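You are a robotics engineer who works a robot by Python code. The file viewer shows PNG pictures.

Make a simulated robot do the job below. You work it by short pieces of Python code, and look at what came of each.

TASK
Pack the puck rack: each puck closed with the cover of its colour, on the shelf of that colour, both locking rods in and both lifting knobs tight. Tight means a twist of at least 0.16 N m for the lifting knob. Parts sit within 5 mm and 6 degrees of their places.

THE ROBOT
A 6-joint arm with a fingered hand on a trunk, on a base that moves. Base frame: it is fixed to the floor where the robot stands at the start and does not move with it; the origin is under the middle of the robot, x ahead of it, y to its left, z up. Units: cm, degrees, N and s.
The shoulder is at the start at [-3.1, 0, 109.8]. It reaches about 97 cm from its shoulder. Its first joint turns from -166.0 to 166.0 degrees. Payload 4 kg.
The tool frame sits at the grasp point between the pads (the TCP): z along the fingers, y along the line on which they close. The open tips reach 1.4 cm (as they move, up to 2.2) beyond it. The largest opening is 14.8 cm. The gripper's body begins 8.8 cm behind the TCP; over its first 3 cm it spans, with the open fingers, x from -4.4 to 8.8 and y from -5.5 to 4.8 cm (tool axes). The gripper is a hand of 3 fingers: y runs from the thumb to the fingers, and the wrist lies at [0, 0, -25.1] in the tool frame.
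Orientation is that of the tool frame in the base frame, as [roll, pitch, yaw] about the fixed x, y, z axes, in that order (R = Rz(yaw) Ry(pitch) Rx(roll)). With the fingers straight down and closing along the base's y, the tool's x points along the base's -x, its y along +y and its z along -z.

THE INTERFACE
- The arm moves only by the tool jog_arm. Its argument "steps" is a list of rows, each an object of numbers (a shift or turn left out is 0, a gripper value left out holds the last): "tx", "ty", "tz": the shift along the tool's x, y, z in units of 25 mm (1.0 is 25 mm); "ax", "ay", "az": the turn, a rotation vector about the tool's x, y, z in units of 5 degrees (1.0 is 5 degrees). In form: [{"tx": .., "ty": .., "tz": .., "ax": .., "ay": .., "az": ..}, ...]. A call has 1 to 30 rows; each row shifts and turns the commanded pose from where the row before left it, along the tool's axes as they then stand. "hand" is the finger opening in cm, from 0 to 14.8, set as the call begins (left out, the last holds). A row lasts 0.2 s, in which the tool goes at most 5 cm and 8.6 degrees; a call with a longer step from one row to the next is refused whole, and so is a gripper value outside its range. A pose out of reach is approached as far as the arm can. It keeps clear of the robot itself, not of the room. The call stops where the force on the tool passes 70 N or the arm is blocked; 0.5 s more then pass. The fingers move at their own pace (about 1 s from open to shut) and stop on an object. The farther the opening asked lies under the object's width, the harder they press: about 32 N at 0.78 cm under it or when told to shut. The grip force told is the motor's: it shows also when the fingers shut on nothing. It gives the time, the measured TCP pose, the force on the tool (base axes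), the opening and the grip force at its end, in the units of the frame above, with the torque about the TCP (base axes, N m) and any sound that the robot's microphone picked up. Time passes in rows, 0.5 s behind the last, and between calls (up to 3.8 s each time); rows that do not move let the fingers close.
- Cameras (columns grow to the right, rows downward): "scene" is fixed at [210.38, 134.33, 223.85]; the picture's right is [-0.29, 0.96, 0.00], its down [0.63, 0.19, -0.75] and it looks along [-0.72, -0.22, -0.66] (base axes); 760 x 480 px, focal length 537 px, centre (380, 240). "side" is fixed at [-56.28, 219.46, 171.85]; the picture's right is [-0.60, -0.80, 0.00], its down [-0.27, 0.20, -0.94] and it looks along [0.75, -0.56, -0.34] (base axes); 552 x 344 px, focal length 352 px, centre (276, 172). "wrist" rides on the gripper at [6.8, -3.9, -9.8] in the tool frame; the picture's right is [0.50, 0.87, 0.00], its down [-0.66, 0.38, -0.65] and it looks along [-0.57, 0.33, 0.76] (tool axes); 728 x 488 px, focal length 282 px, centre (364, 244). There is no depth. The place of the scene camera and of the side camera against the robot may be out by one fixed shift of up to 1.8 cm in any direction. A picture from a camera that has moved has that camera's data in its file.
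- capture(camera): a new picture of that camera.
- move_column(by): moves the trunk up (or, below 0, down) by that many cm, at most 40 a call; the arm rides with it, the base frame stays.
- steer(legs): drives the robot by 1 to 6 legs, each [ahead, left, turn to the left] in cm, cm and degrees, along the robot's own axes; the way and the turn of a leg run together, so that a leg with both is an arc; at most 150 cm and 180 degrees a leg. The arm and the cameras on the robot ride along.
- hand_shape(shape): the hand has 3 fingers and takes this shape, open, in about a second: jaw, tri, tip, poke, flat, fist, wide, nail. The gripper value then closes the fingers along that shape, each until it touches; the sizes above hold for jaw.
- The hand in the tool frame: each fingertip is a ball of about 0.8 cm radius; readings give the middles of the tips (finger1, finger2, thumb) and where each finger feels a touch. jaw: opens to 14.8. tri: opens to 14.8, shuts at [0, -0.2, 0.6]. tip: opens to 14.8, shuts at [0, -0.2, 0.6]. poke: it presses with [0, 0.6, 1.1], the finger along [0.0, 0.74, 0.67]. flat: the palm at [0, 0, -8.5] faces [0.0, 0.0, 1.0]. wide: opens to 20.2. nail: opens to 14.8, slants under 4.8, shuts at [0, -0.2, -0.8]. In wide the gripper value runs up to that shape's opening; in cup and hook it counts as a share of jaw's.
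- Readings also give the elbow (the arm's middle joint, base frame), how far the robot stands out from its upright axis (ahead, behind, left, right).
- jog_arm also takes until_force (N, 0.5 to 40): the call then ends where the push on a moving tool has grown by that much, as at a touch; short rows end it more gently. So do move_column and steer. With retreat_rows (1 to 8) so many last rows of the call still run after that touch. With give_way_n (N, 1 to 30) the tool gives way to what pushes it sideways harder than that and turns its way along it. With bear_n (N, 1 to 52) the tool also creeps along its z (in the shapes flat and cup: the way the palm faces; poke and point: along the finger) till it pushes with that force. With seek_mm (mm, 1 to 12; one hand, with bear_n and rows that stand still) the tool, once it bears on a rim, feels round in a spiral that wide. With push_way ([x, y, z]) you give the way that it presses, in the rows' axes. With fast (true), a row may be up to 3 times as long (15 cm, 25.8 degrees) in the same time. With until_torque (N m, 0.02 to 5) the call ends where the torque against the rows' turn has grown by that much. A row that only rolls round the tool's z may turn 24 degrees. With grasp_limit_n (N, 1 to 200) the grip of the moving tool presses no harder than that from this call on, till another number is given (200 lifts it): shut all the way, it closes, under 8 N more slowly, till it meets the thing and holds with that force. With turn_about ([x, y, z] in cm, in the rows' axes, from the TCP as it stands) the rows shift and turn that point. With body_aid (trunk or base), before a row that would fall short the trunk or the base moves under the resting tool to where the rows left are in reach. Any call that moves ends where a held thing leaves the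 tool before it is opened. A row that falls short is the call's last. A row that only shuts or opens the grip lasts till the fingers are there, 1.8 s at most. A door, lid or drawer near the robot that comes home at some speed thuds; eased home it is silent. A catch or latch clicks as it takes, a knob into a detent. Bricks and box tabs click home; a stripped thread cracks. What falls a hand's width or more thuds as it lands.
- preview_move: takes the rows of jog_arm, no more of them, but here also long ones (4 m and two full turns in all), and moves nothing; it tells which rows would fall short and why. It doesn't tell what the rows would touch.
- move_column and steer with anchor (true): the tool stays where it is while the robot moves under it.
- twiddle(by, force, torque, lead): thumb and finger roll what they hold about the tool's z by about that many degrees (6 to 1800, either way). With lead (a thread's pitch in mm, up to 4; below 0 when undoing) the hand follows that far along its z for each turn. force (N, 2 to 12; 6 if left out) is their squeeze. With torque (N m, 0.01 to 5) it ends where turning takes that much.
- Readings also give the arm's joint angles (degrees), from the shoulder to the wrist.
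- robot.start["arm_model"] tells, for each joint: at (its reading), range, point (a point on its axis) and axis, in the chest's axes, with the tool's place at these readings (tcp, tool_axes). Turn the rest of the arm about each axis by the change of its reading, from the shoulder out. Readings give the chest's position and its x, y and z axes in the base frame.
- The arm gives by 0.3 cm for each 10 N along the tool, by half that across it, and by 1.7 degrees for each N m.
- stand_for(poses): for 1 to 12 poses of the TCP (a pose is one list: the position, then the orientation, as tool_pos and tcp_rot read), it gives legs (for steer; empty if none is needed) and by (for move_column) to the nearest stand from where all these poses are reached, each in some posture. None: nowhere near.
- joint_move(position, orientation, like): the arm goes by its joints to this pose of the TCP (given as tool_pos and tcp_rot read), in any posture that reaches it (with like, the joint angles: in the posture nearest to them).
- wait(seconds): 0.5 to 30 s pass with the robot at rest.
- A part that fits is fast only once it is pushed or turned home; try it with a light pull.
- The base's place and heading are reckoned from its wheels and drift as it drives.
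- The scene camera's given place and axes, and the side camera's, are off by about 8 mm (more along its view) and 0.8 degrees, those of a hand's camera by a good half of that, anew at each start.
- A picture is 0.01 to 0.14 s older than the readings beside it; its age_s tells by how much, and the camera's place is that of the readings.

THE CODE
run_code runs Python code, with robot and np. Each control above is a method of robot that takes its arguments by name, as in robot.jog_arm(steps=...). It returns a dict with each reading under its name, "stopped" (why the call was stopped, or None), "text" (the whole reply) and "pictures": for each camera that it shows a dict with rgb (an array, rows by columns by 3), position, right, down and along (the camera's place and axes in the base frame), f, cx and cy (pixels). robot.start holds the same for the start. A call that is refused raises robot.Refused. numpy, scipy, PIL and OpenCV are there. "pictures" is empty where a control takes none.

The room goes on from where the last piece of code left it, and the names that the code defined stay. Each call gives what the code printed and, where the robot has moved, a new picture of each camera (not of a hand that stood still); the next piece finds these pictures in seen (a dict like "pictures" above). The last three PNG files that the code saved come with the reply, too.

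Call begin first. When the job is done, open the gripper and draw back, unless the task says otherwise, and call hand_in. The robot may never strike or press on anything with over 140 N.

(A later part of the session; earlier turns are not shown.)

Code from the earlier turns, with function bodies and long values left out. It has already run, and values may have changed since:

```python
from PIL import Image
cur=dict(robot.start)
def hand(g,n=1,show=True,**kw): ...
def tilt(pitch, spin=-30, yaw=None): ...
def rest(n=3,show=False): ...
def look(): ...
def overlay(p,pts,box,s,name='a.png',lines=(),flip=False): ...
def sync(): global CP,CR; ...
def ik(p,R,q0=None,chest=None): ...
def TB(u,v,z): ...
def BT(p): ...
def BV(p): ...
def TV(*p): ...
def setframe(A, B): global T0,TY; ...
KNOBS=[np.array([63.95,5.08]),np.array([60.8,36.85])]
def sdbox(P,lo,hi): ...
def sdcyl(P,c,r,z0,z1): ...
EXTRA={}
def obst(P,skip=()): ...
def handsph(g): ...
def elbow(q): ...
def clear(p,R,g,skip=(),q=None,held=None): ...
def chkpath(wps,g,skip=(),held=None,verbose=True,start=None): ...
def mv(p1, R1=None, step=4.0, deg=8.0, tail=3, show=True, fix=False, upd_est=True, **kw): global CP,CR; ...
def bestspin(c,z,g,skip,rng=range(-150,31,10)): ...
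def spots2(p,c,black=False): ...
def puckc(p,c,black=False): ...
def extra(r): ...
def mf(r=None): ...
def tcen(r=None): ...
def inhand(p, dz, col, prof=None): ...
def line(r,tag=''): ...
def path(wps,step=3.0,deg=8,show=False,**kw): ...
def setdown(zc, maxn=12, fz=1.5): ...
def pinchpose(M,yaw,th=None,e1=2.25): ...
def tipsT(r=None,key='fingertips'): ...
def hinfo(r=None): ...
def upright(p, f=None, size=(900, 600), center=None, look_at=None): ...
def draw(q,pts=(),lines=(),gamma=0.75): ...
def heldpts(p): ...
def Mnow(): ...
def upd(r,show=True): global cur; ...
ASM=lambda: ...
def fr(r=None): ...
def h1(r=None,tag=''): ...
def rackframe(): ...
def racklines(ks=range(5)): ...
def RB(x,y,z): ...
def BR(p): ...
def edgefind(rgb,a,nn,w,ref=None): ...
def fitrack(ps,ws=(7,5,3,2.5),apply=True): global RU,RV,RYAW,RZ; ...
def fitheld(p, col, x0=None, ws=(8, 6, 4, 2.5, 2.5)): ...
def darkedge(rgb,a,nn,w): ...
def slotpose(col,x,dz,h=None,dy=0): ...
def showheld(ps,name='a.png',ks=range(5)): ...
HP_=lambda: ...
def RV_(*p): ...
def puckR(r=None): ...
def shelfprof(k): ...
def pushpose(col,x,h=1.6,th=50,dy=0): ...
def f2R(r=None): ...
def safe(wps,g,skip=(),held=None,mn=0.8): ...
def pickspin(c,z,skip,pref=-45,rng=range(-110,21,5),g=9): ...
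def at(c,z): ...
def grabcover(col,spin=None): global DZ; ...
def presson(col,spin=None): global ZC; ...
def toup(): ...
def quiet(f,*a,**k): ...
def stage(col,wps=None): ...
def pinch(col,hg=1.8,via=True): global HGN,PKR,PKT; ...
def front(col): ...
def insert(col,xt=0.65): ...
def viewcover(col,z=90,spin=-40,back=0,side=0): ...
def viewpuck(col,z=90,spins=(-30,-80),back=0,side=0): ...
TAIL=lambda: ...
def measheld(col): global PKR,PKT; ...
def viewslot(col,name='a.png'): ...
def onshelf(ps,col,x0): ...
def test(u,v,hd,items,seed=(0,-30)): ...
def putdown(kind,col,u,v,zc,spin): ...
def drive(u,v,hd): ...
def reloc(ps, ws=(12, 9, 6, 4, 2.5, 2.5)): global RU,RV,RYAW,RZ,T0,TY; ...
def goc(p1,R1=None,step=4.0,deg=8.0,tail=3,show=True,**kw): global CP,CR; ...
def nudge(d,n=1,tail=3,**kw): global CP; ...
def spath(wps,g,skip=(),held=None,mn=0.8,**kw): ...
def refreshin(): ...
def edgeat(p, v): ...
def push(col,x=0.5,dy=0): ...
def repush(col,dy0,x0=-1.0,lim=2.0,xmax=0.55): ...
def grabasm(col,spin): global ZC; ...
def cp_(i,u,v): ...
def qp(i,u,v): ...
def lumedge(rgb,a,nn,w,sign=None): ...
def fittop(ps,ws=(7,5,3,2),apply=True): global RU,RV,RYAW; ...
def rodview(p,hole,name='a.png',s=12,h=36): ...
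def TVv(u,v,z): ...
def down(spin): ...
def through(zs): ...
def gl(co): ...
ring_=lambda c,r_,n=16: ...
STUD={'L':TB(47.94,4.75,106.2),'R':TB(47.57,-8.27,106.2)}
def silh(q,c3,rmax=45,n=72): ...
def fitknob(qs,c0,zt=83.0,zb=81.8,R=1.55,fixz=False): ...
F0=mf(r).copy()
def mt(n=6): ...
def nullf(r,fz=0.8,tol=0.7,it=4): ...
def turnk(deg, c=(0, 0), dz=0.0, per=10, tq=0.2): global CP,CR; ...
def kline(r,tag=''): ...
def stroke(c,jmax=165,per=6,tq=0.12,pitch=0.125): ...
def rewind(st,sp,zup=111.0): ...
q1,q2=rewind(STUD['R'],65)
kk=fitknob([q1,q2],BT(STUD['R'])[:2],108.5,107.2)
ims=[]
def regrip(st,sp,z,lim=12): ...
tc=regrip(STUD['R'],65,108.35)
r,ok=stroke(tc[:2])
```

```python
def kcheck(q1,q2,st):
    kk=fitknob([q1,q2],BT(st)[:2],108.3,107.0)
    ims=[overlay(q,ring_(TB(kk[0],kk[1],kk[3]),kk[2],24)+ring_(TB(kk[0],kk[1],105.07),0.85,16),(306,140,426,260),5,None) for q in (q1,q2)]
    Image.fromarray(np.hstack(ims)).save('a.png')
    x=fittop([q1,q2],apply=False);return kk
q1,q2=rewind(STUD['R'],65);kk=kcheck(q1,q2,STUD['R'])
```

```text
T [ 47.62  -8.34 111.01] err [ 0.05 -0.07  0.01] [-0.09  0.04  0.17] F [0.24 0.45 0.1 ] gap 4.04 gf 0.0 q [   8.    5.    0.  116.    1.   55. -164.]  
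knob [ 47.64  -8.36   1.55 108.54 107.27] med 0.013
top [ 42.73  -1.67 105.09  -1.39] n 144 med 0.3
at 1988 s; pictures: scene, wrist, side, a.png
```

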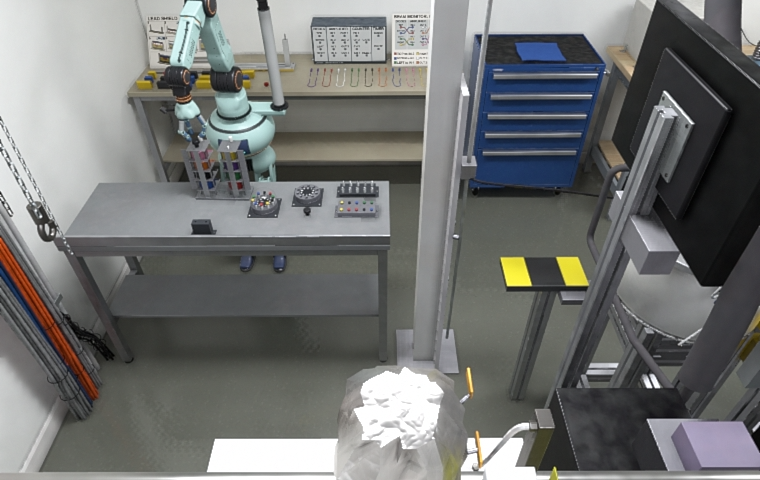

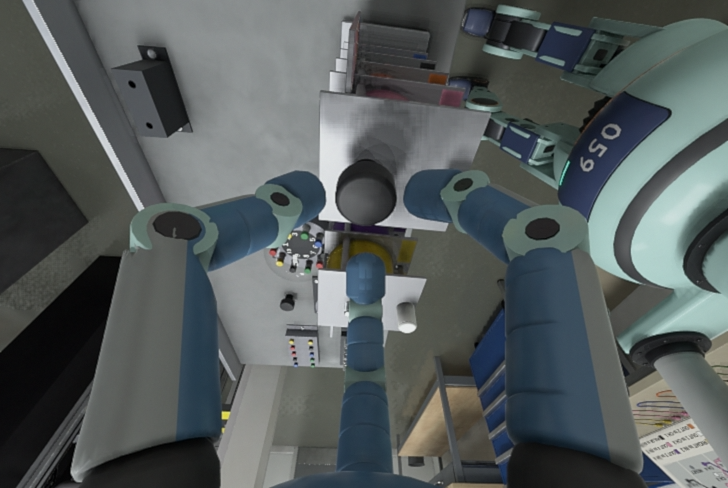

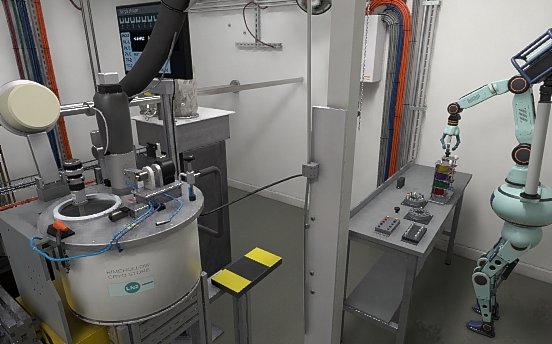

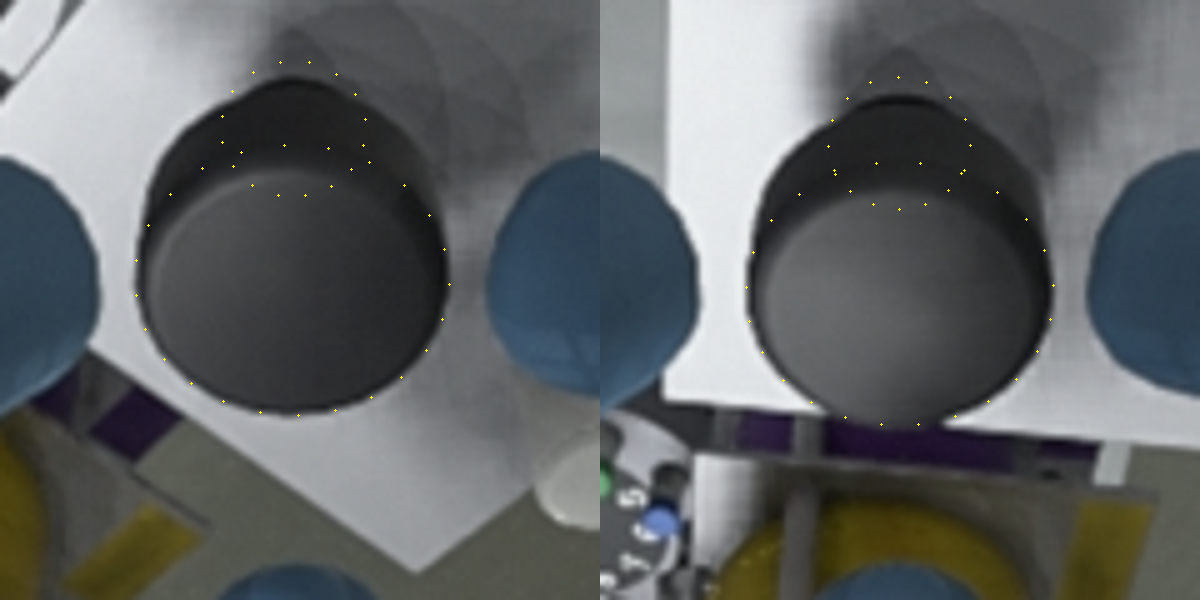

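```python
tc=regrip(STUD['R'],65,108.4,lim=14)
for i in range(5):
    r=nudge(np.array([0,0,0.08]),n=1,tail=5);kline(r,'pull')
    if (mf(r)-F0)[2]<-3: break
up=0.08*(i+1)
r=nudge(np.array([0,0,-up]),n=1,tail=5);kline(r,'back')
```

```text
T [ 47.39  -8.21 108.55] err [-0.18  0.06  0.15] [0.04 0.09 0.17] F [0.4 0.3 0.6] gap 4.04 gf 0.1 q [   8.    7.    0.  118.    1.   51. -164.]  
gap 2.82 gf 9.5 tips [[1.67, 0.95, 0.53], [-1.8, 1.05, 0.46], [-0.04, -2.11, 0.55]] F [0.5, 0.0, 0.4] {'touch': [[1.29, 0.67, 0.57], [-1.32, 0.74, 0.64], [0.03, -1.64, 0.58]]} None
grip J7 -164 cmd [ 47.46  -8.23 108.49] pos [ 47.41  -8.21 108.52] dF [0.3 0.4 0.2] Tz 0.02 gap 2.82 gf 9.5  
tc [-0.03 -0.09  1.51]
pull J7 -164 cmd [ 47.46  -8.23 108.57] pos [ 47.56  -8.26 108.41] dF [-2.   0.2  0.1] Tz 0.01 gap 2.79 gf 14.0  
pull J7 -164 cmd [ 47.46  -8.23 108.65] pos [ 47.58  -8.25 108.44] dF [-3.5  0.1 -2.4] Tz 0.0 gap 2.81 gf 14.1  
pull J7 -164 cmd [ 47.46  -8.23 108.73] pos [ 47.55  -8.23 108.44] dF [-1.9 -1.7 -2.6] Tz 0.0 gap 2.75 gf 14.2  
pull J7 -164 cmd [ 47.46  -8.23 108.81] pos [ 47.55  -8.28 108.49] dF [-3.2 -0.5 -5. ] Tz 0.0 gap 2.74 gf 14.6  
back J7 -164 cmd [ 47.46  -8.23 108.49] pos [ 47.52  -8.29 108.45] dF [-1.5 -0.1  0.1] Tz 0.02 gap 2.79 gf 9.5
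at 2003 s; pictures: scene, wrist, side
```

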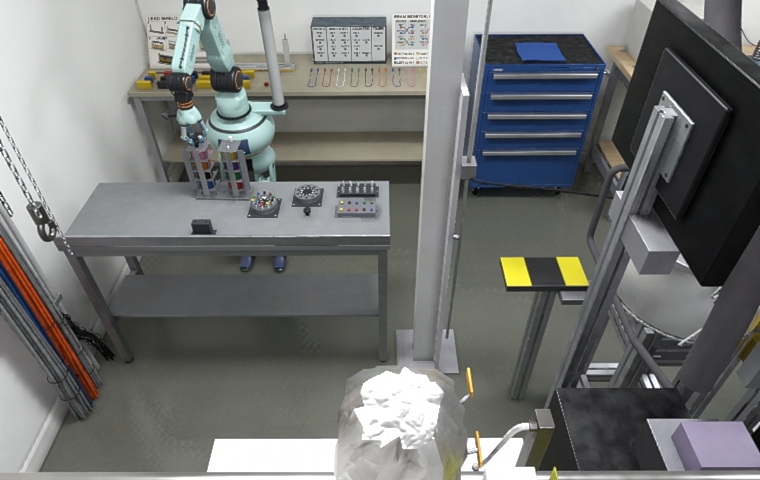

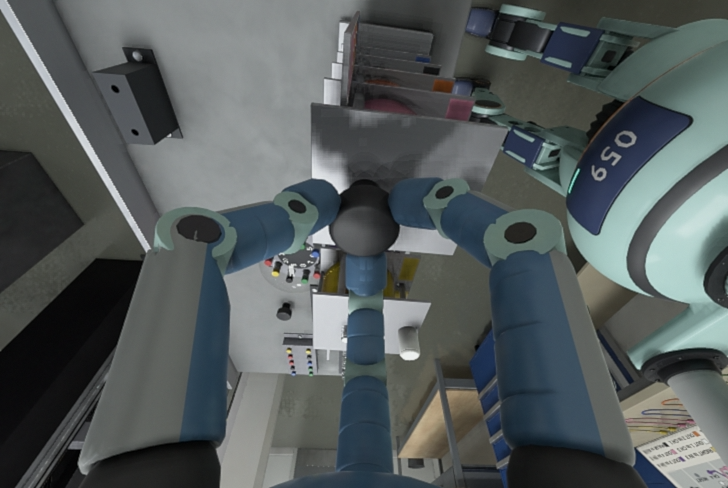

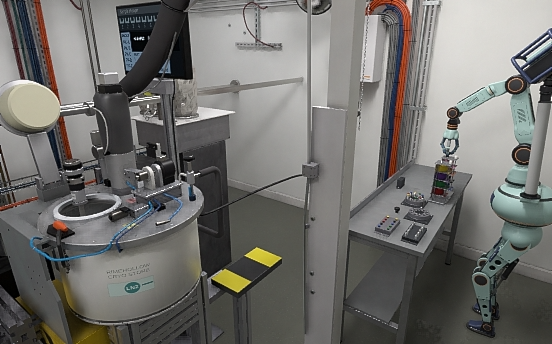

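```python
r=nudge(TVv(-0.04,0,-0.1),n=1,tail=4);kline(r)
r,ok=stroke(0.5*tc[:2]);print(ok)
```

```text
J7 -164 cmd [ 47.42  -8.23 108.39] pos [ 47.55  -8.29 108.51] dF [-0.5 -1.8  2. ] Tz 0.02 gap 2.9 gf 13.9  
turn J7 -127 cmd [ 47.44  -8.21 108.38] pos [ 47.59  -8.12 108.29] dF [-0.1 -0.3  2.7] Tz 0.03 gap 2.98 gf 14.4  
turn J7 -91 cmd [ 47.46  -8.2  108.44] pos [ 47.55  -8.1  108.48] dF [-0.6  0.3  0.5] Tz 0.02 gap 2.94 gf 9.8  
turn J7 -55 cmd [ 47.49  -8.21 108.43] pos [ 47.53  -8.27 108.46] dF [0.6 1.9 0.2] Tz 0.0 gap 2.85 gf 9.9  
turn J7 -19 cmd [ 47.55  -8.12 108.37] pos [ 47.63  -8.21 108.42] dF [-0.5 -2.5  0. ] Tz 0.04 gap 2.88 gf 14.1  
turn J7 16 cmd [ 47.54  -8.24 108.32] pos [ 47.61  -8.28 108.5 ] dF [0.1 0.  3.1] Tz 0.03 gap 2.89 gf 14.0  
turn J7 52 cmd [ 47.53  -8.31 108.41] pos [ 47.61  -8.33 108.53] dF [ 0.  -0.3  0.2] Tz 0.04 gap 2.92 gf 9.6  
turn J7 89 cmd [ 47.5   -8.32 108.39] pos [ 47.46  -8.37 108.31] dF [0.1 0.3 2.4] Tz 0.03 gap 2.92 gf 11.0  
turn J7 124 cmd [ 47.47  -8.31 108.45] pos [ 47.44  -8.36 108.34] dF [-0.4  0.6  0.2] Tz 0.04 gap 2.89 gf 10.1  
turn J7 160 cmd [ 47.45  -8.29 108.43] pos [ 47.56  -8.37 108.52] dF [-0.4  0.3 -0. ] Tz 0.04 gap 2.76 gf 10.4  
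True
at 2032 s; pictures: scene, wrist, side
```

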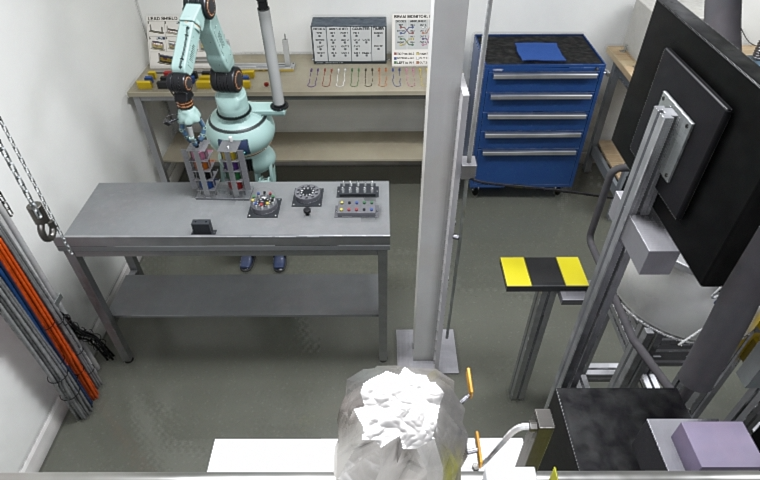

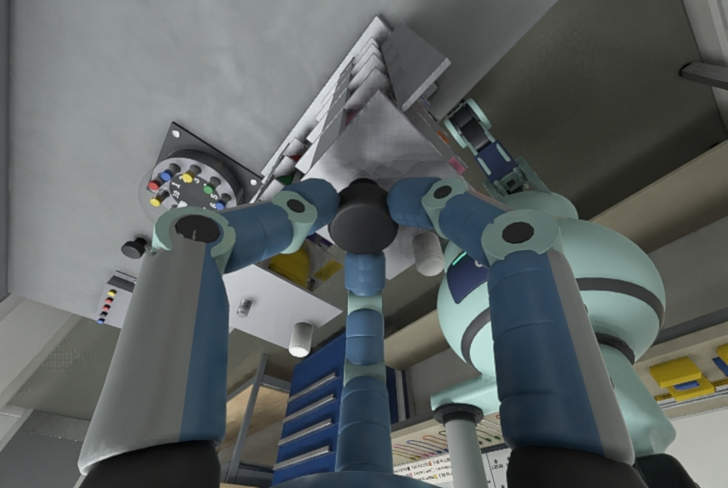

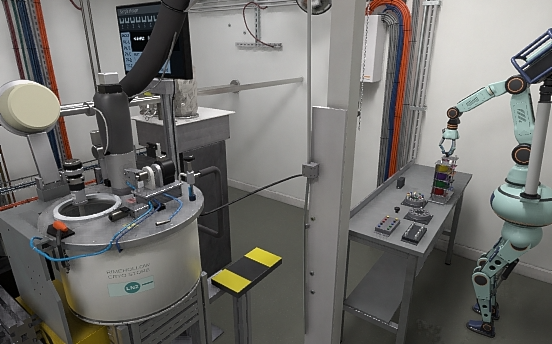

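```python
q1,q2=rewind(STUD['R'],65);kk=kcheck(q1,q2,STUD['R'])
```

```text
T [ 47.55  -8.27 110.97] err [-0.02  0.   -0.03] [-0.04 -0.09  0.07] F [ 0.02 -0.63 -0.3 ] gap 4.04 gf 0.0 q [   7.    5.    0.  116.    0.   55. -163.]  
knob [ 47.58  -8.33   1.56 108.28 106.99] med 0.011
top [ 42.69  -1.69 105.06  -1.32] n 142 med 0.31
at 2043 s; pictures: scene, wrist, side, a.png
```

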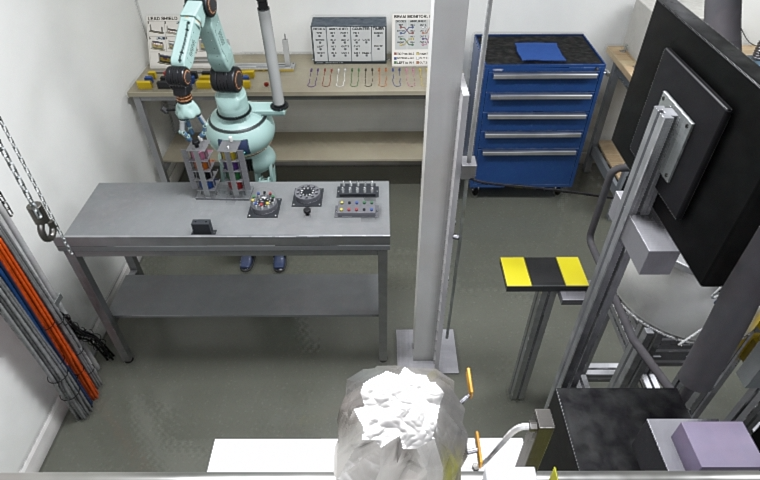

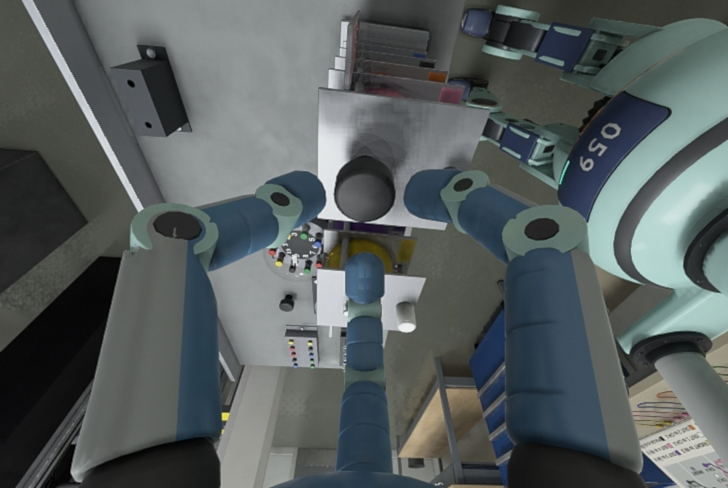

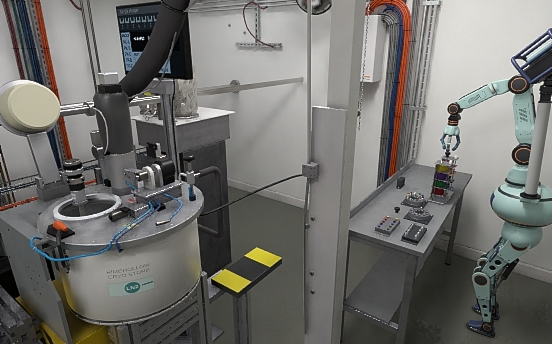

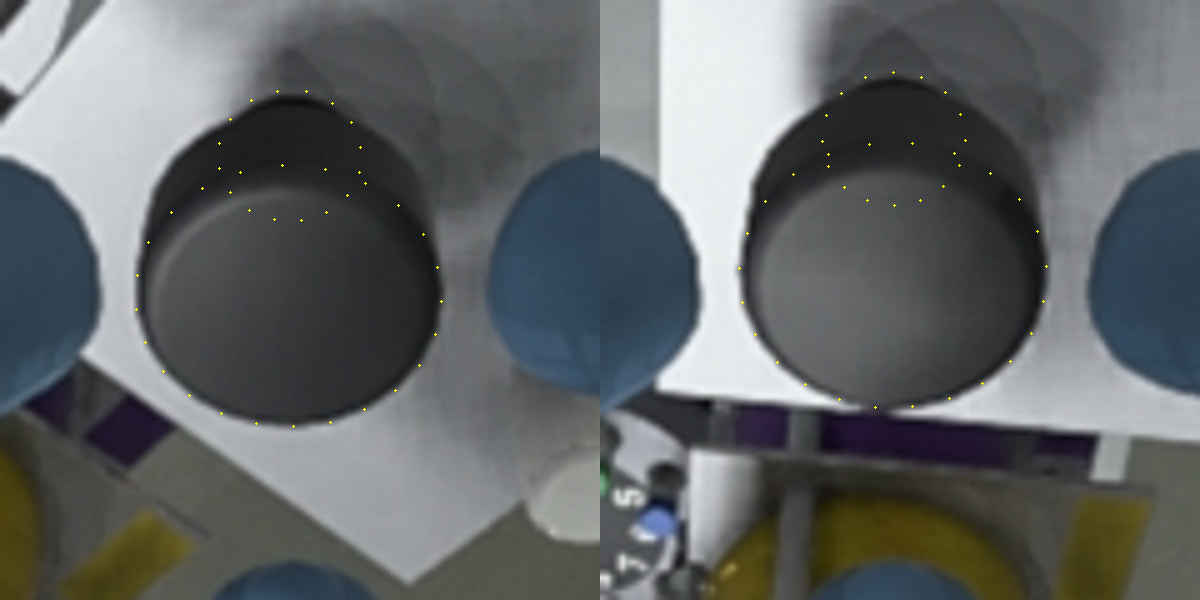

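```python
tc=regrip(STUD['R'],65,108.15,lim=14)
r,ok=stroke(0.5*tc[:2]);print(ok)
```

```text
T [ 47.46  -8.55 108.04] err [-0.11 -0.28 -0.11] [-0.04 -0.09  0.07] F [ 0.6   0.97 -0.4 ] gap 4.04 gf 0.0 q [   8.    7.    0.  118.    1.   50. -164.]  
gap 2.85 gf 9.5 tips [[1.7, 0.99, 0.52], [-1.88, 1.16, 0.51], [0.06, -2.06, 0.44]] F [-0.2, 0.6, -0.3] {'touch': [[1.17, 0.72, 0.45], [-1.52, 0.82, 0.58], [-0.03, -1.58, 0.63]]} None
grip J7 -164 cmd [ 47.45  -8.38 108.03] pos [ 47.59  -8.36 108.05] dF [-0.7  0.4 -0.1] Tz 0.01 gap 2.84 gf 9.9  
tc [-0.13  0.01  1.48]
turn J7 -128 cmd [ 47.41  -8.35 108.02] pos [ 47.56  -8.35 108.05] dF [-0.1  2.4  0.8] Tz 0.05 gap 2.8 gf 12.1  
turn J7 -92 cmd [ 47.46  -8.24 107.98] pos [ 47.5   -8.15 108.1 ] dF [ 0.  -0.4  0.4] Tz 0.03 gap 2.82 gf 10.1  
turn J7 -56 cmd [ 47.48  -8.21 107.96] pos [ 47.52  -8.11 108.1 ] dF [-0.  -0.3  1.1] Tz -0.01 gap 2.81 gf 10.2  
turn J7 -20 cmd [ 47.51  -8.18 107.95] pos [ 47.49  -8.09 108.14] dF [ 0.7 -1.   0.2] Tz 0.03 gap 2.82 gf 9.2  
turn J7 17 cmd [ 47.55  -8.19 107.94] pos [ 47.52  -8.11 108.12] dF [-0.1 -0.7  1. ] Tz 0.02 gap 2.78 gf 9.8  
turn J7 52 cmd [ 47.58  -8.21 107.93] pos [ 47.52  -8.11 108.11] dF [ 0.4 -0.5  0.8] Tz 0.04 gap 2.79 gf 9.7  
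turn J7 88 cmd [ 47.59  -8.25 107.91] pos [ 47.56  -8.21 108.11] dF [ 0.5 -0.   0.5] Tz 0.06 gap 2.8 gf 9.6  
turn J7 124 cmd [ 47.58  -8.29 107.9 ] pos [ 47.55  -8.23 108.1 ] dF [ 1.  -1.4 -0. ] Tz 0.0 gap 2.81 gf 9.7  
turn J7 160 cmd [ 47.58  -8.36 107.86] pos [ 47.68  -8.18 107.96] dF [0.3 0.4 0.2] Tz 0.05 gap 2.86 gf 9.6  
True
at 2076 s; pictures: scene, wrist, side
```

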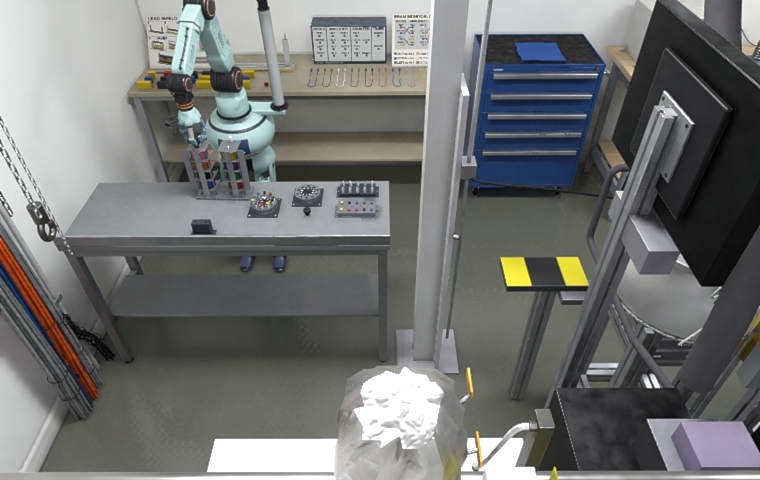

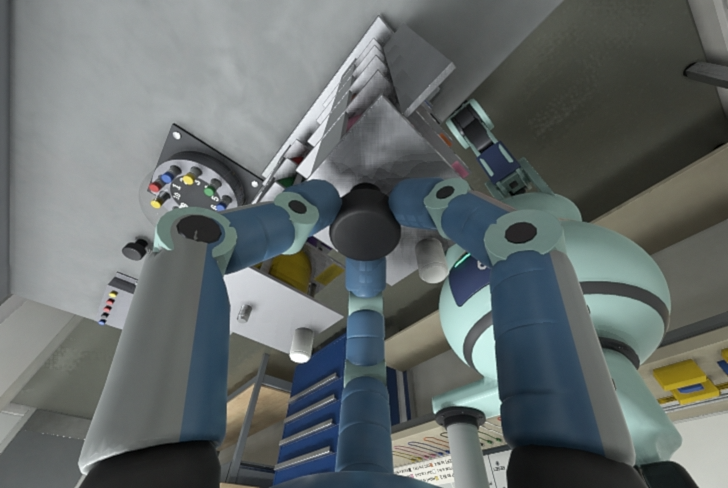

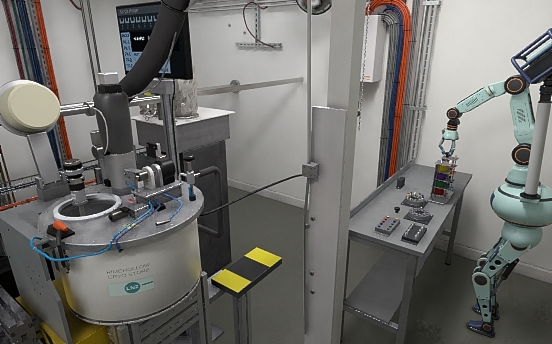

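```python
q1,q2=rewind(STUD['R'],65);kk=kcheck(q1,q2,STUD['R'])
tc=regrip(STUD['R'],65,108.1,lim=14)
r,ok=stroke(0.5*tc[:2]);print(ok)
```

```text
T [ 47.35  -8.31 111.  ] err [-0.22 -0.04  0.  ] [-0.08 -0.18  0.27] F [-0.98 -1.17 -0.3 ] gap 4.12 gf 0.0 q [   8.    5.    0.  116.    1.   55. -164.]  
knob [ 47.47  -8.12   1.59 107.87 106.54] med 0.013
top [ 42.6   -1.62 105.01  -1.4 ] n 127 med 0.2
T [ 47.5   -8.3  108.17] err [-0.07 -0.03  0.07] [-0.05  0.36 -0.23] F [ 0.3 -0.4  0.2] gap 4.12 gf 0.1 q [   7.    7.    0.  118.    1.   51. -163.]  
gap 2.86 gf 14.3 tips [[1.85, 1.05, 0.57], [-1.8, 1.01, 0.46], [0.06, -1.96, 0.46]] F [0.0, 0.4, 0.9] {'touch': [[1.37, 0.78, 0.7], [-1.33, 0.8, 0.59], [-0.03, -1.54, 0.48]]} None
grip J7 -163 cmd [ 47.53  -8.29 108.14] pos [ 47.49  -8.28 108.14] dF [-0.1  0.1  0.3] Tz -0.01 gap 2.86 gf 13.4  
tc [-0.02 -0.02  1.55]
turn J7 -127 cmd [ 47.53  -8.28 108.13] pos [ 47.44  -8.2  108.  ] dF [ 2.  -2.7  2.2] Tz -0.02 gap 2.94 gf 14.0  
turn J7 -91 cmd [ 47.6   -8.37 108.17] pos [ 47.37  -8.31 108.05] dF [-0.6 -2.6  0.6] Tz 0.01 gap 2.83 gf 13.9  
turn J7 -56 cmd [ 47.57  -8.49 108.12] pos [ 47.34  -8.33 108.04] dF [-2.9  0.3  0.2] Tz 0.03 gap 2.91 gf 14.4  
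t: 2108.1
tool_pos: [48.4, 5.8, 107.97]
tcp_rot: [179.9, -0.1, 125.8]
wrist_force: [0.2, 0.6, 0.6]
torque: [0.03, -0.01, 0.11]
finger_gap: 2.83
grip_force: 13.9
shape: jaw
fingertips: [[1.88, 0.96, 0.52], [-1.66, 1.26, 0.51], [-0.06, -1.99, 0.45]]
touch: [[1.33, 0.78, 0.61], [-1.26, 1.06, 0.56], [0.05, -1.46, 0.48]]
joint angles: [7.8, 7.0, 0.0, 118.2, 1.1, 50.2, -28.0]
elbow: [19.76, 1.39, 152.26]
joints allow a turn about the tool's z of: [200.0, -140.0]
trunk travel left (down, up): [-31.1, 0.6]
robot x, y, heading: [9.39, -0.13, 15.9]
stands out: [44.5, 26.0, 35.2, 26.0]
chest position: [5.68, -1.25, 116.67]
chest axes: [[0.9572, 0.2782, -0.0792], [-0.2791, 0.9603, -0.0001], [0.076, 0.0222, 0.9969]]
stopped in row 6: the torque grew by the amount asked; the commanded pose is now the measured one
turn J7 -28 cmd [ 47.47  -8.48 108.09] pos [ 47.46  -8.37 107.97] dF [nan nan nan] Tz 0.11 gap 2.83 gf 13.9  stopped in row 6: the torque grew by the amount asked; the commanded pose is now the measured one
False
at 2108 s; pictures: scene, wrist, side, a.png
```

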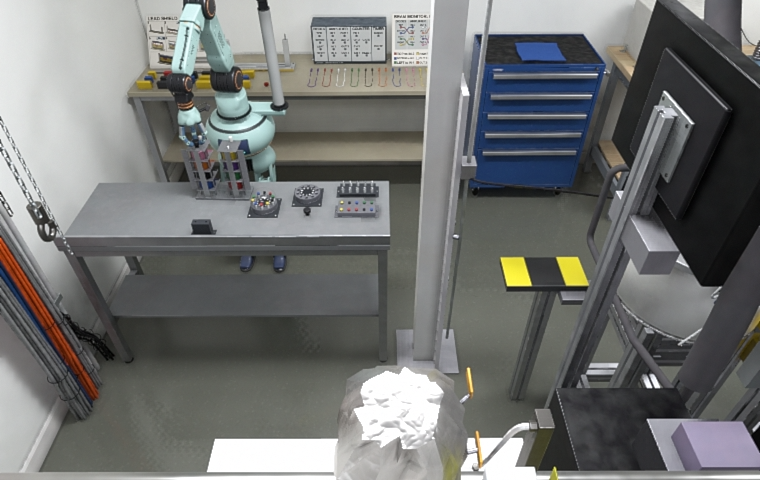

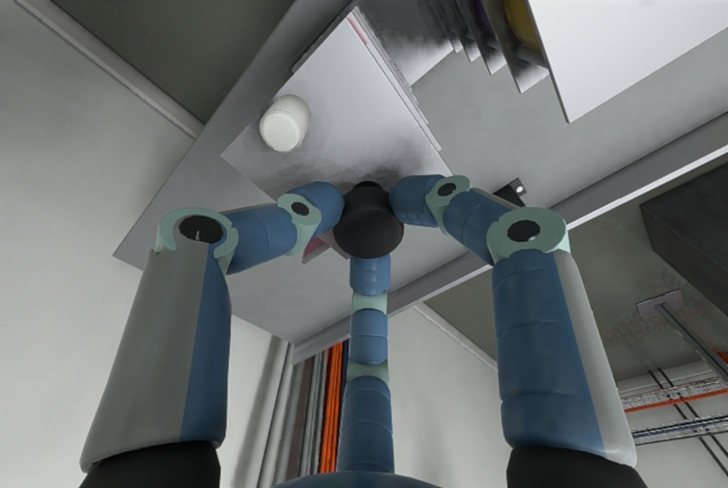

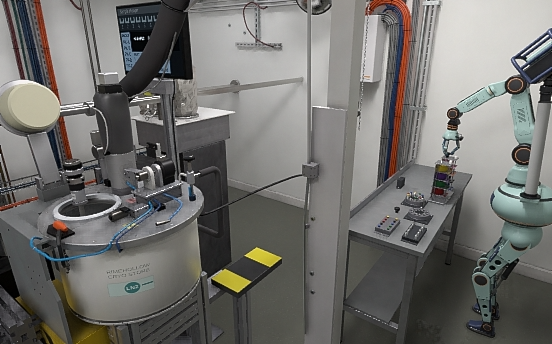

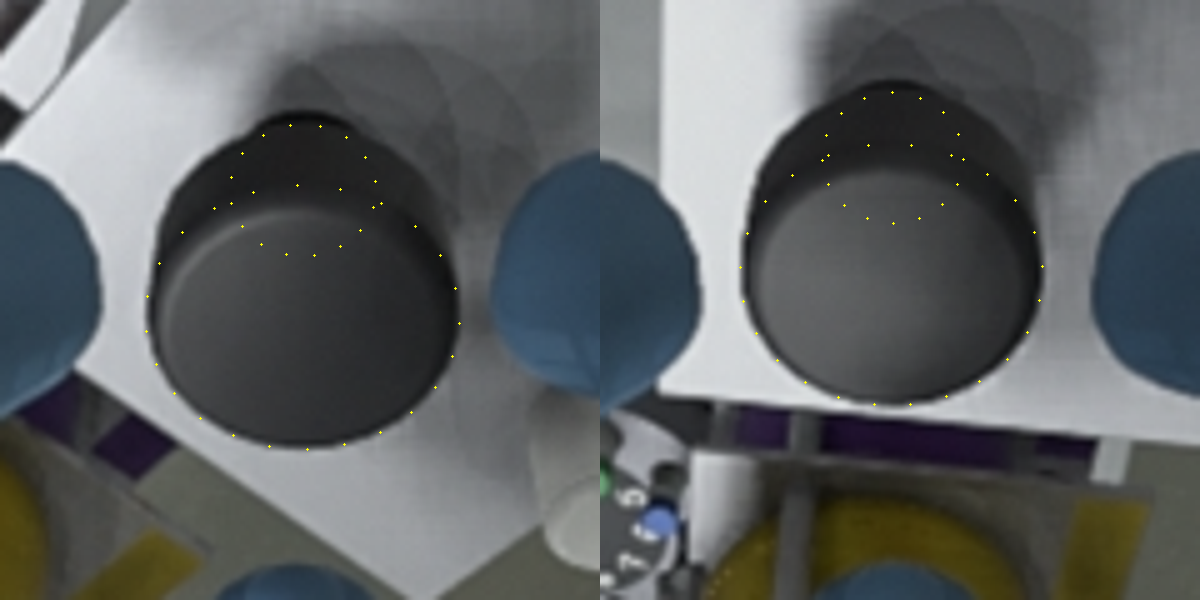

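```python
rest();sync()
def tz(n=6):
    T=[];H=[]
    for i in range(n):
        r=rest(3);T.append(r['torque'][2]);H.append(r.get('heard',''))
    return float(np.mean(T)),r,[h for h in H if h]
t,r,h=tz();print('T',round(t,3),h);kline(r)
r=hand(1.9,n=4,grasp_limit_n=26)
t,r,h=tz();print('T',round(t,3),h);kline(r)
def tighten(target=0.22,step=2.0,nmax=8):
    for i in range(nmax):
        r,ok=turnk(step,(0,0),per=1.0,tq=0.25)
        if not ok: rest();sync()
        hd=r.get('heard','')
        t,r,h=tz(5);print('T',round(t,3),hd,h,end=' ');kline(r)
        if t>=target or hd or h: break
    return t
t=tighten()
```

```text
T 0.21 []
 J7 -28 cmd [ 47.44  -8.36 107.94] pos [ 47.42  -8.32 107.95] dF [-1.4  3.8  2.3] Tz 0.2 gap 2.84 gf 14.2  
gap 2.84 gf 26.0 tips [[1.73, 1.1, 0.49], [-1.78, 1.14, 0.53], [0.01, -1.85, 0.36]] F [-1.7, 4.1, 2.7] {'touch': [[1.34, 0.85, 0.55], [-1.35, 0.91, 0.58], [0.01, -1.45, 0.52]]} None
T 0.22 []
 J7 -28 cmd [ 47.44  -8.36 107.94] pos [ 47.41  -8.25 107.98] dF [-1.8  4.4  1.9] Tz 0.19 gap 2.83 gf 25.7  
T 0.242  []  J7 -27 cmd [ 47.44  -8.36 107.94] pos [ 47.43  -8.25 107.99] dF [-2.6  5.7  0.8] Tz 0.23 gap 2.81 gf 25.5
at 2123 s; pictures: scene, wrist, side
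```

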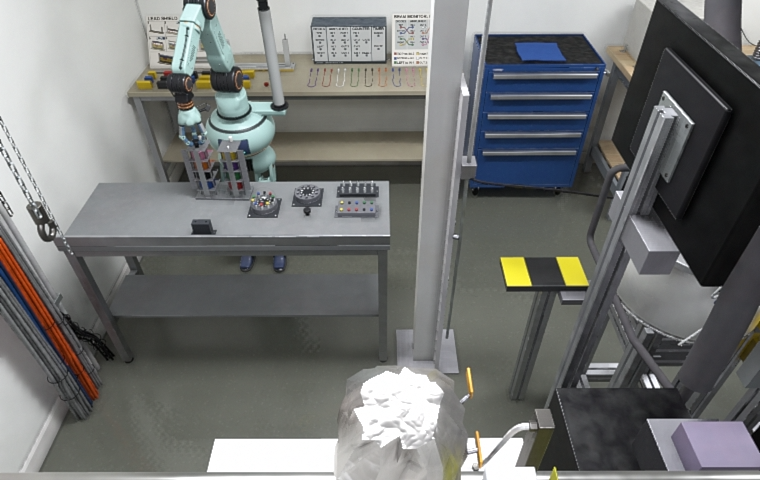

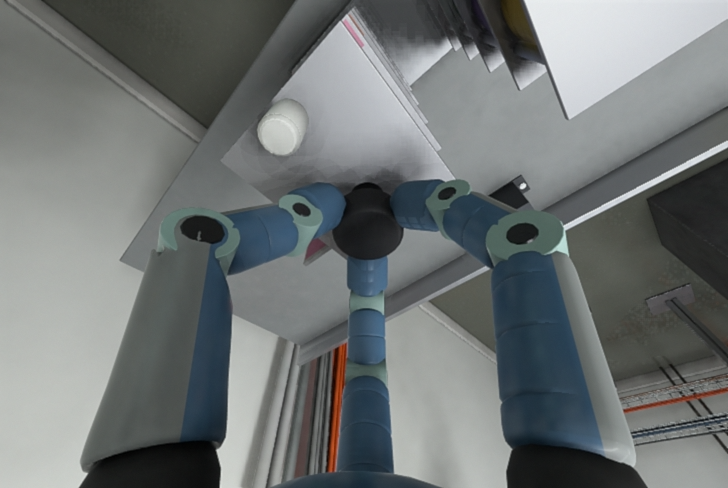

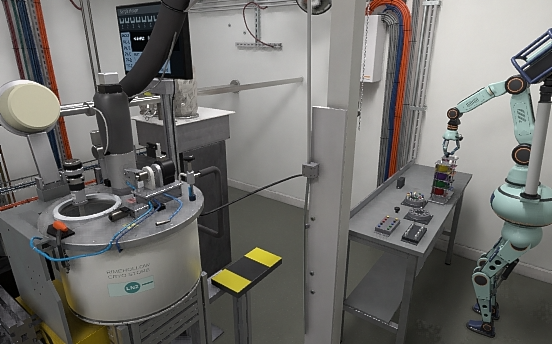

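```python
r=nullf(r,fz=1.0,tol=1.2,it=4)
t,r,h=tz();print('T',round(t,3),h);kline(r)
if t<0.225:
    t=tighten(0.225,step=1.5,nmax=5)
```

```text
T 0.225 []
 J7 -26 cmd [ 47.27  -8.07 107.9 ] pos [ 47.42  -8.21 107.99] dF [ 0.4 -0.1  0.2] Tz 0.21 gap 2.82 gf 26.2  
T 0.262  []  J7 -24 cmd [ 47.27  -8.07 107.9 ] pos [ 47.45  -8.26 108.  ] dF [ 0.4 -2.9  0.1] Tz 0.23 gap 2.83 gf 25.8
at 2135 s; pictures: scene, wrist, side
```

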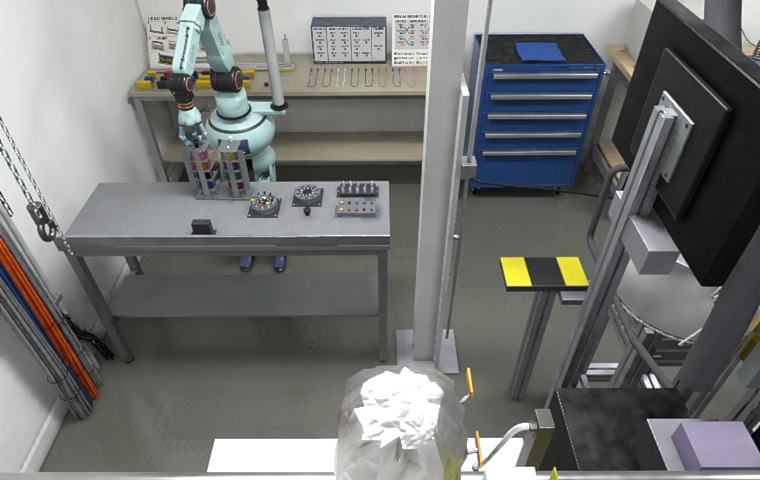

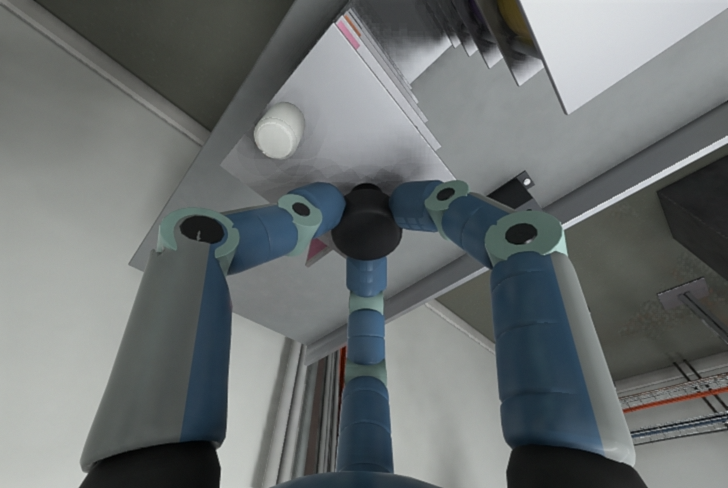

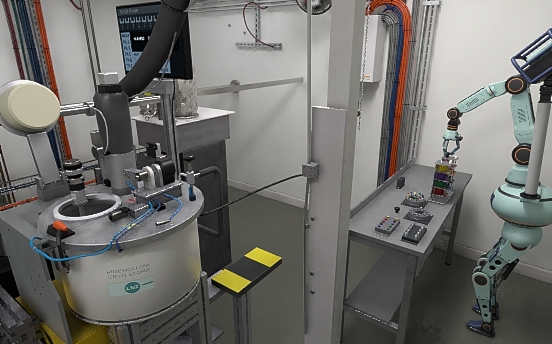

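```python
r=hand(4.0,n=4)
r=nudge(np.array([0,0,3.0]),n=3,tail=3);rest();sync()
t,r,h=tz(6);print('zero',round(t,3),h)
q1=look();x=fittop([q1],apply=False);kk=fitknob([q1],BT(STUD['R'])[:2],108.07,106.77,fixz=True)
EXTRA['knobR']=(np.array([47.57,-8.28]),1.6,105,108.2)
k1=KNOBS[1]
for sp in range(-120,61,15):
    R_=tilt(0,sp);q_,e_=ik(TB(k1[0],k1[1],83),R_,np.array([-45,50,0,70,0,50,-45-sp]))
    print(sp,[clear(TB(k1[0],k1[1],z),R_,5.0,skip=('knob1',),q=q_) for z in (88.5,83.05)],q_.round(0),round(e_,2))
```

```text
gap 3.95 gf 0.1 tips [[2.37, 1.45, 0.6], [-2.31, 1.45, 0.58], [0.01, -2.64, 0.62]] F [0.6, -0.1, 0.3] {} None
zero -0.008 []
top [ 42.62  -1.68 105.18  -1.4 ] n 45 med 0.16
knob [ 47.59  -8.32   1.56 108.07 106.77] med 0.01
-120 [(2.67, 'fix', 30), (-0.38, 'fix', 36)] [-37.  66.   0.  57.  -3.  53.  68.] 0.0
-105 [(2.5, 'fix', 30), (-0.78, 'fix', 36)] [-37.  66.   0.  57.  -3.  53.  53.] 0.0
-90 [(2.44, 'fix', 30), (-0.8, 'fix', 36)] [-37.  66.   0.  57.  -3.  53.  38.] 0.0
-75 [(2.5, 'fix', 30), (-0.78, 'fix', 36)] [-37.  66.   0.  57.  -3.  53.  23.] 0.0
-60 [(2.67, 'fix', 30), (-0.38, 'fix', 36)] [-37.  66.   0.  57.  -3.  53.   8.] 0.0
-45 [(2.99, 'fix', 30), (0.37, 'fix', 36)] [-37.  66.   0.  57.  -3.  53.  -7.] 0.0
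-30 [(3.46, 'fix', 0), (1.35, 'fix', 7)] [-37.  66.   0.  57.  -3.  53. -22.] 0.0
-15 [(2.99, 'fix', 0), (0.37, 'fix', 6)] [-37.  66.   0.  57.  -3.  53. -37.] 0.0
0 [(2.67, 'fix', 0), (-0.38, 'fix', 6)] [-37.  66.   0.  57.  -3.  53. -52.] 0.0
15 [(2.5, 'fix', 0), (-0.78, 'fix', 6)] [-37.  66.   0.  57.  -3.  53. -67.] 0.0
30 [(2.44, 'fix', 0), (-0.8, 'fix', 6)] [-37.  66.   0.  57.  -3.  53. -82.] 0.0
45 [(2.5, 'fix', 0), (-0.78, 'fix', 6)] [-37.  66.   0.  57.  -3.  53. -97.] 0.0
60 [(2.67, 'fix', 0), (-0.38, 'fix', 6)] [ -37.   66.    0.   57.   -3.   53. -112.] 0.0
at 2143 s; pictures: scene, wrist, side
```

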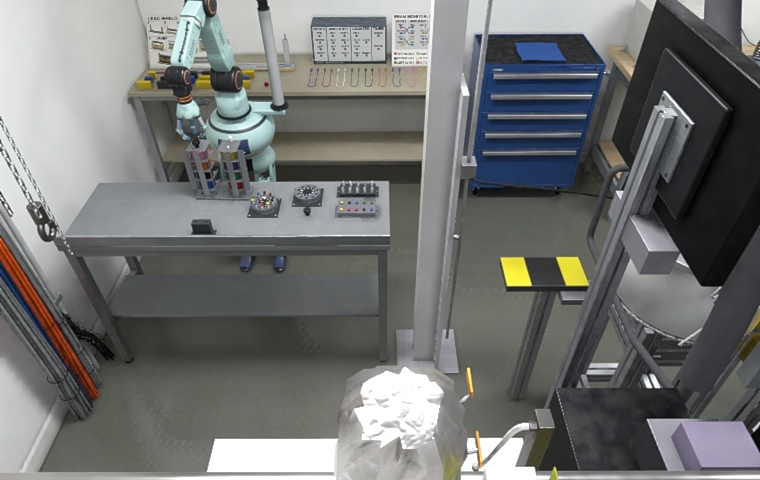

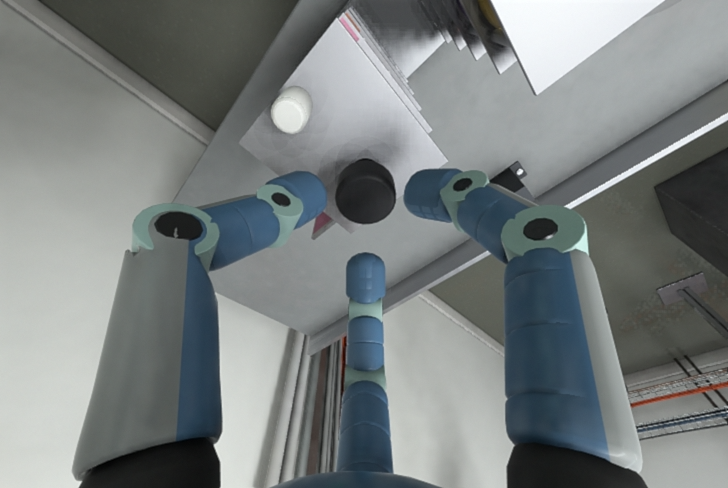

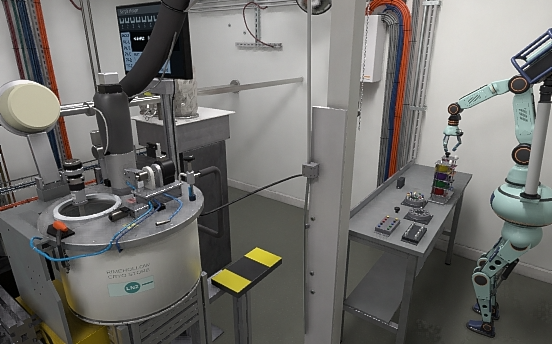

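```python
Rm=tilt(0,-30)
wps=[(TB(48,-8,114),tilt(0,-60)),(TB(58,15,114),Rm),(TB(k1[0],k1[1],108),Rm),(TB(k1[0],k1[1],89.5),Rm)]
o=chkpath(wps,5.0)
r=spath(wps,5.0,hand=5.0,mn=1.0);rest();K=[look()]
for sp in (20,-80):
    r=spath([(TB(k1[0],k1[1],89.5),tilt(0,sp))],5.0);rest();K.append(look())
r=spath([(TB(k1[0],k1[1],89.5),Rm)],5.0);rest();K.append(look())
kx=fitknob(K,k1,83.12,81.8)
for q in K: fitknob([q],kx[:2],83.12,81.8,fixz=True)
```

```text
wp [ 48.  -8. 114.] clear (3.05, 'knobR', 30) ikerr 0.0 dq 7 q [  7.   3.   0. 112.   1.  60. -38.]
  wp [ 58.  15. 114.] clear (4.38, 'knobR', 30) ikerr 0.0 dq 3 q [-21.  22.   0.  85.  -2.  68. -39.]
  wp [ 60.8   36.85 108.  ] clear (9.39, 'rack', 30) ikerr 0.0 dq 5 q [-38.  48.   0.  50.  -3.  78. -22.]
  wp [60.8  36.85 89.5 ] clear (4.19, 'fix', 0) ikerr 0.0 dq 3 q [-37.  60.   0.  59.  -3.  58. -22.]
T [60.59 36.85 90.03] err [-0.21 -0.    0.53] [ 0.   -0.   -0.23] F [-0.96  0.29  0.  ] gap 5.0 gf 0.1 q [-37.  59.   0.  60.  -3.  57. -21.]  
T [60.8  36.68 89.39] err [ 0.   -0.17 -0.11] [ 0.06  0.13 -0.23] F [-0.63 -0.02  0.  ] gap 5.0 gf 0.1 q [-37.  60.   0.  59.  -3.  58. -72.]  
T [60.9  36.87 89.59] err [0.1  0.02 0.09] [-0.1  -0.02 -0.03] F [ 0.01 -0.32  0.3 ] gap 5.0 gf 0.1 q [-37.  60.   0.  58.  -3.  58.  28.]  
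T [60.78 36.83 89.42] err [-0.02 -0.02 -0.08] [ 0.09 -0.05 -0.03] F [-0.17 -0.57  0.1 ] gap 5.0 gf 0.0 q [-37.  60.   0.  59.  -3.  58. -22.]  
knob [61.04 36.87  1.57 83.05 81.78] med 0.02
knob [61.05 36.93  1.56 83.12 81.8 ] med 0.011
knob [61.01 36.83  1.55 83.12 81.8 ] med 0.01
knob [61.   36.88  1.55 83.12 81.8 ] med 0.008
knob [61.03 36.86  1.56 83.12 81.8 ] med 0.008
at 2161 s; pictures: scene, wrist, side
```

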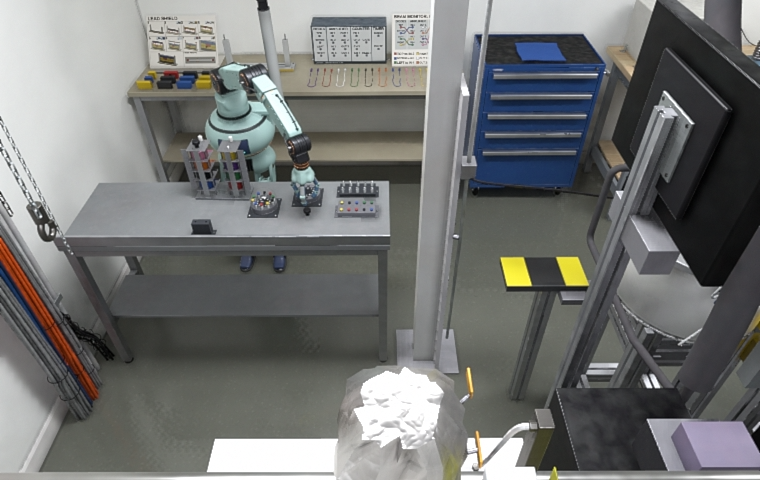

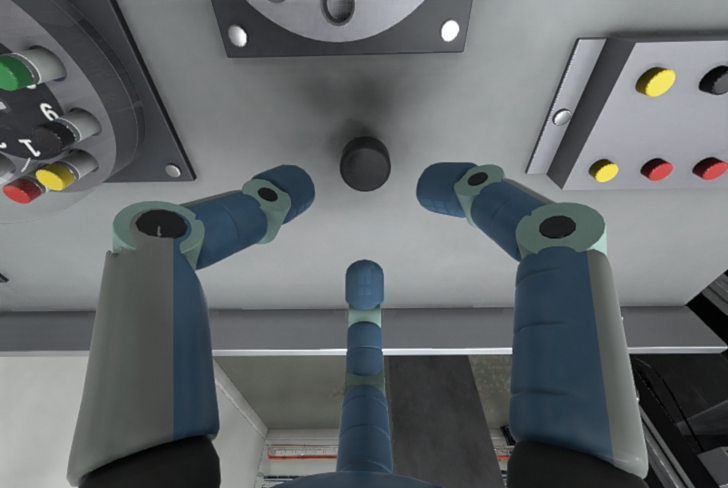

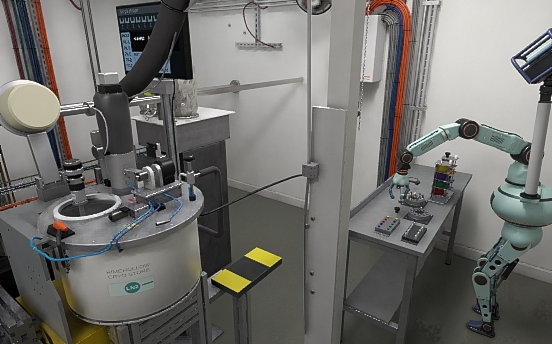

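```python
KNOBS[1]=kx[:2].copy()
r=spath([(TB(kx[0],kx[1],86),Rm)],5.0,skip=('knob1',))
safe([(TB(kx[0],kx[1],83.05),Rm)],5.0,skip=('knob1',))
r=mv(TB(kx[0],kx[1],83.05),Rm,step=1.0,fix=True)
r=hand(2.0,n=5,grasp_limit_n=10)
r=rest(4);line(r);print(tcen(r))
if len(r.get('touch',[]))==3:
    r=hand(1.9,n=3,grasp_limit_n=20)
    r=nudge(np.array([0,0,4.0]),n=4,tail=3);line(r)
```

```text
T [61.06 36.86 85.99] err [ 0.02 -0.   -0.01] [ 0.09 -0.05 -0.03] F [0.36 0.52 0.4 ] gap 5.0 gf 0.0 q [-37.  63.   0.  57.  -3.  56. -22.]  
T [61.14 36.81 82.97] err [ 0.1  -0.06 -0.08] [ 0.09 -0.05 -0.03] F [-0.73  0.01  0.4 ] gap 5.0 gf 0.0 q [-37.  67.   0.  56.  -3.  54. -22.]  
gap 2.79 gf 9.3 tips [[1.83, 1.11, 0.54], [-1.82, 1.01, 0.63], [-0.05, -2.02, 0.46]] F [0.4, 0.0, 0.2] {'touch': [[1.47, 0.8, 0.65], [-1.42, 0.72, 0.6], [0.0, -1.41, 0.65]]} None
 cmd [61.1  36.83 83.  ] pos [61.14 36.81 82.97] F [ 0.22 -0.08 -0.22] T [ 0.01  0.03 -0.01] gap 2.79 gf 9.6  
[0.01 0.09 1.57]
gap 2.84 gf 18.9 tips [[1.85, 1.05, 0.46], [-1.83, 0.99, 0.48], [-0.05, -2.02, 0.46]] F [-0.8, 0.9, 0.1] {'touch': [[1.41, 0.85, 0.59], [-1.32, 0.66, 0.44], [0.08, -1.47, 0.51]]} None
 cmd [61.1  36.83 87.  ] pos [61.32 36.97 87.2 ] F [ 0.11  0.19 -0.07] T [-0.   -0.01  0.  ] gap 2.84 gf 18.3
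at 2170 s; pictures: scene, wrist, side
```

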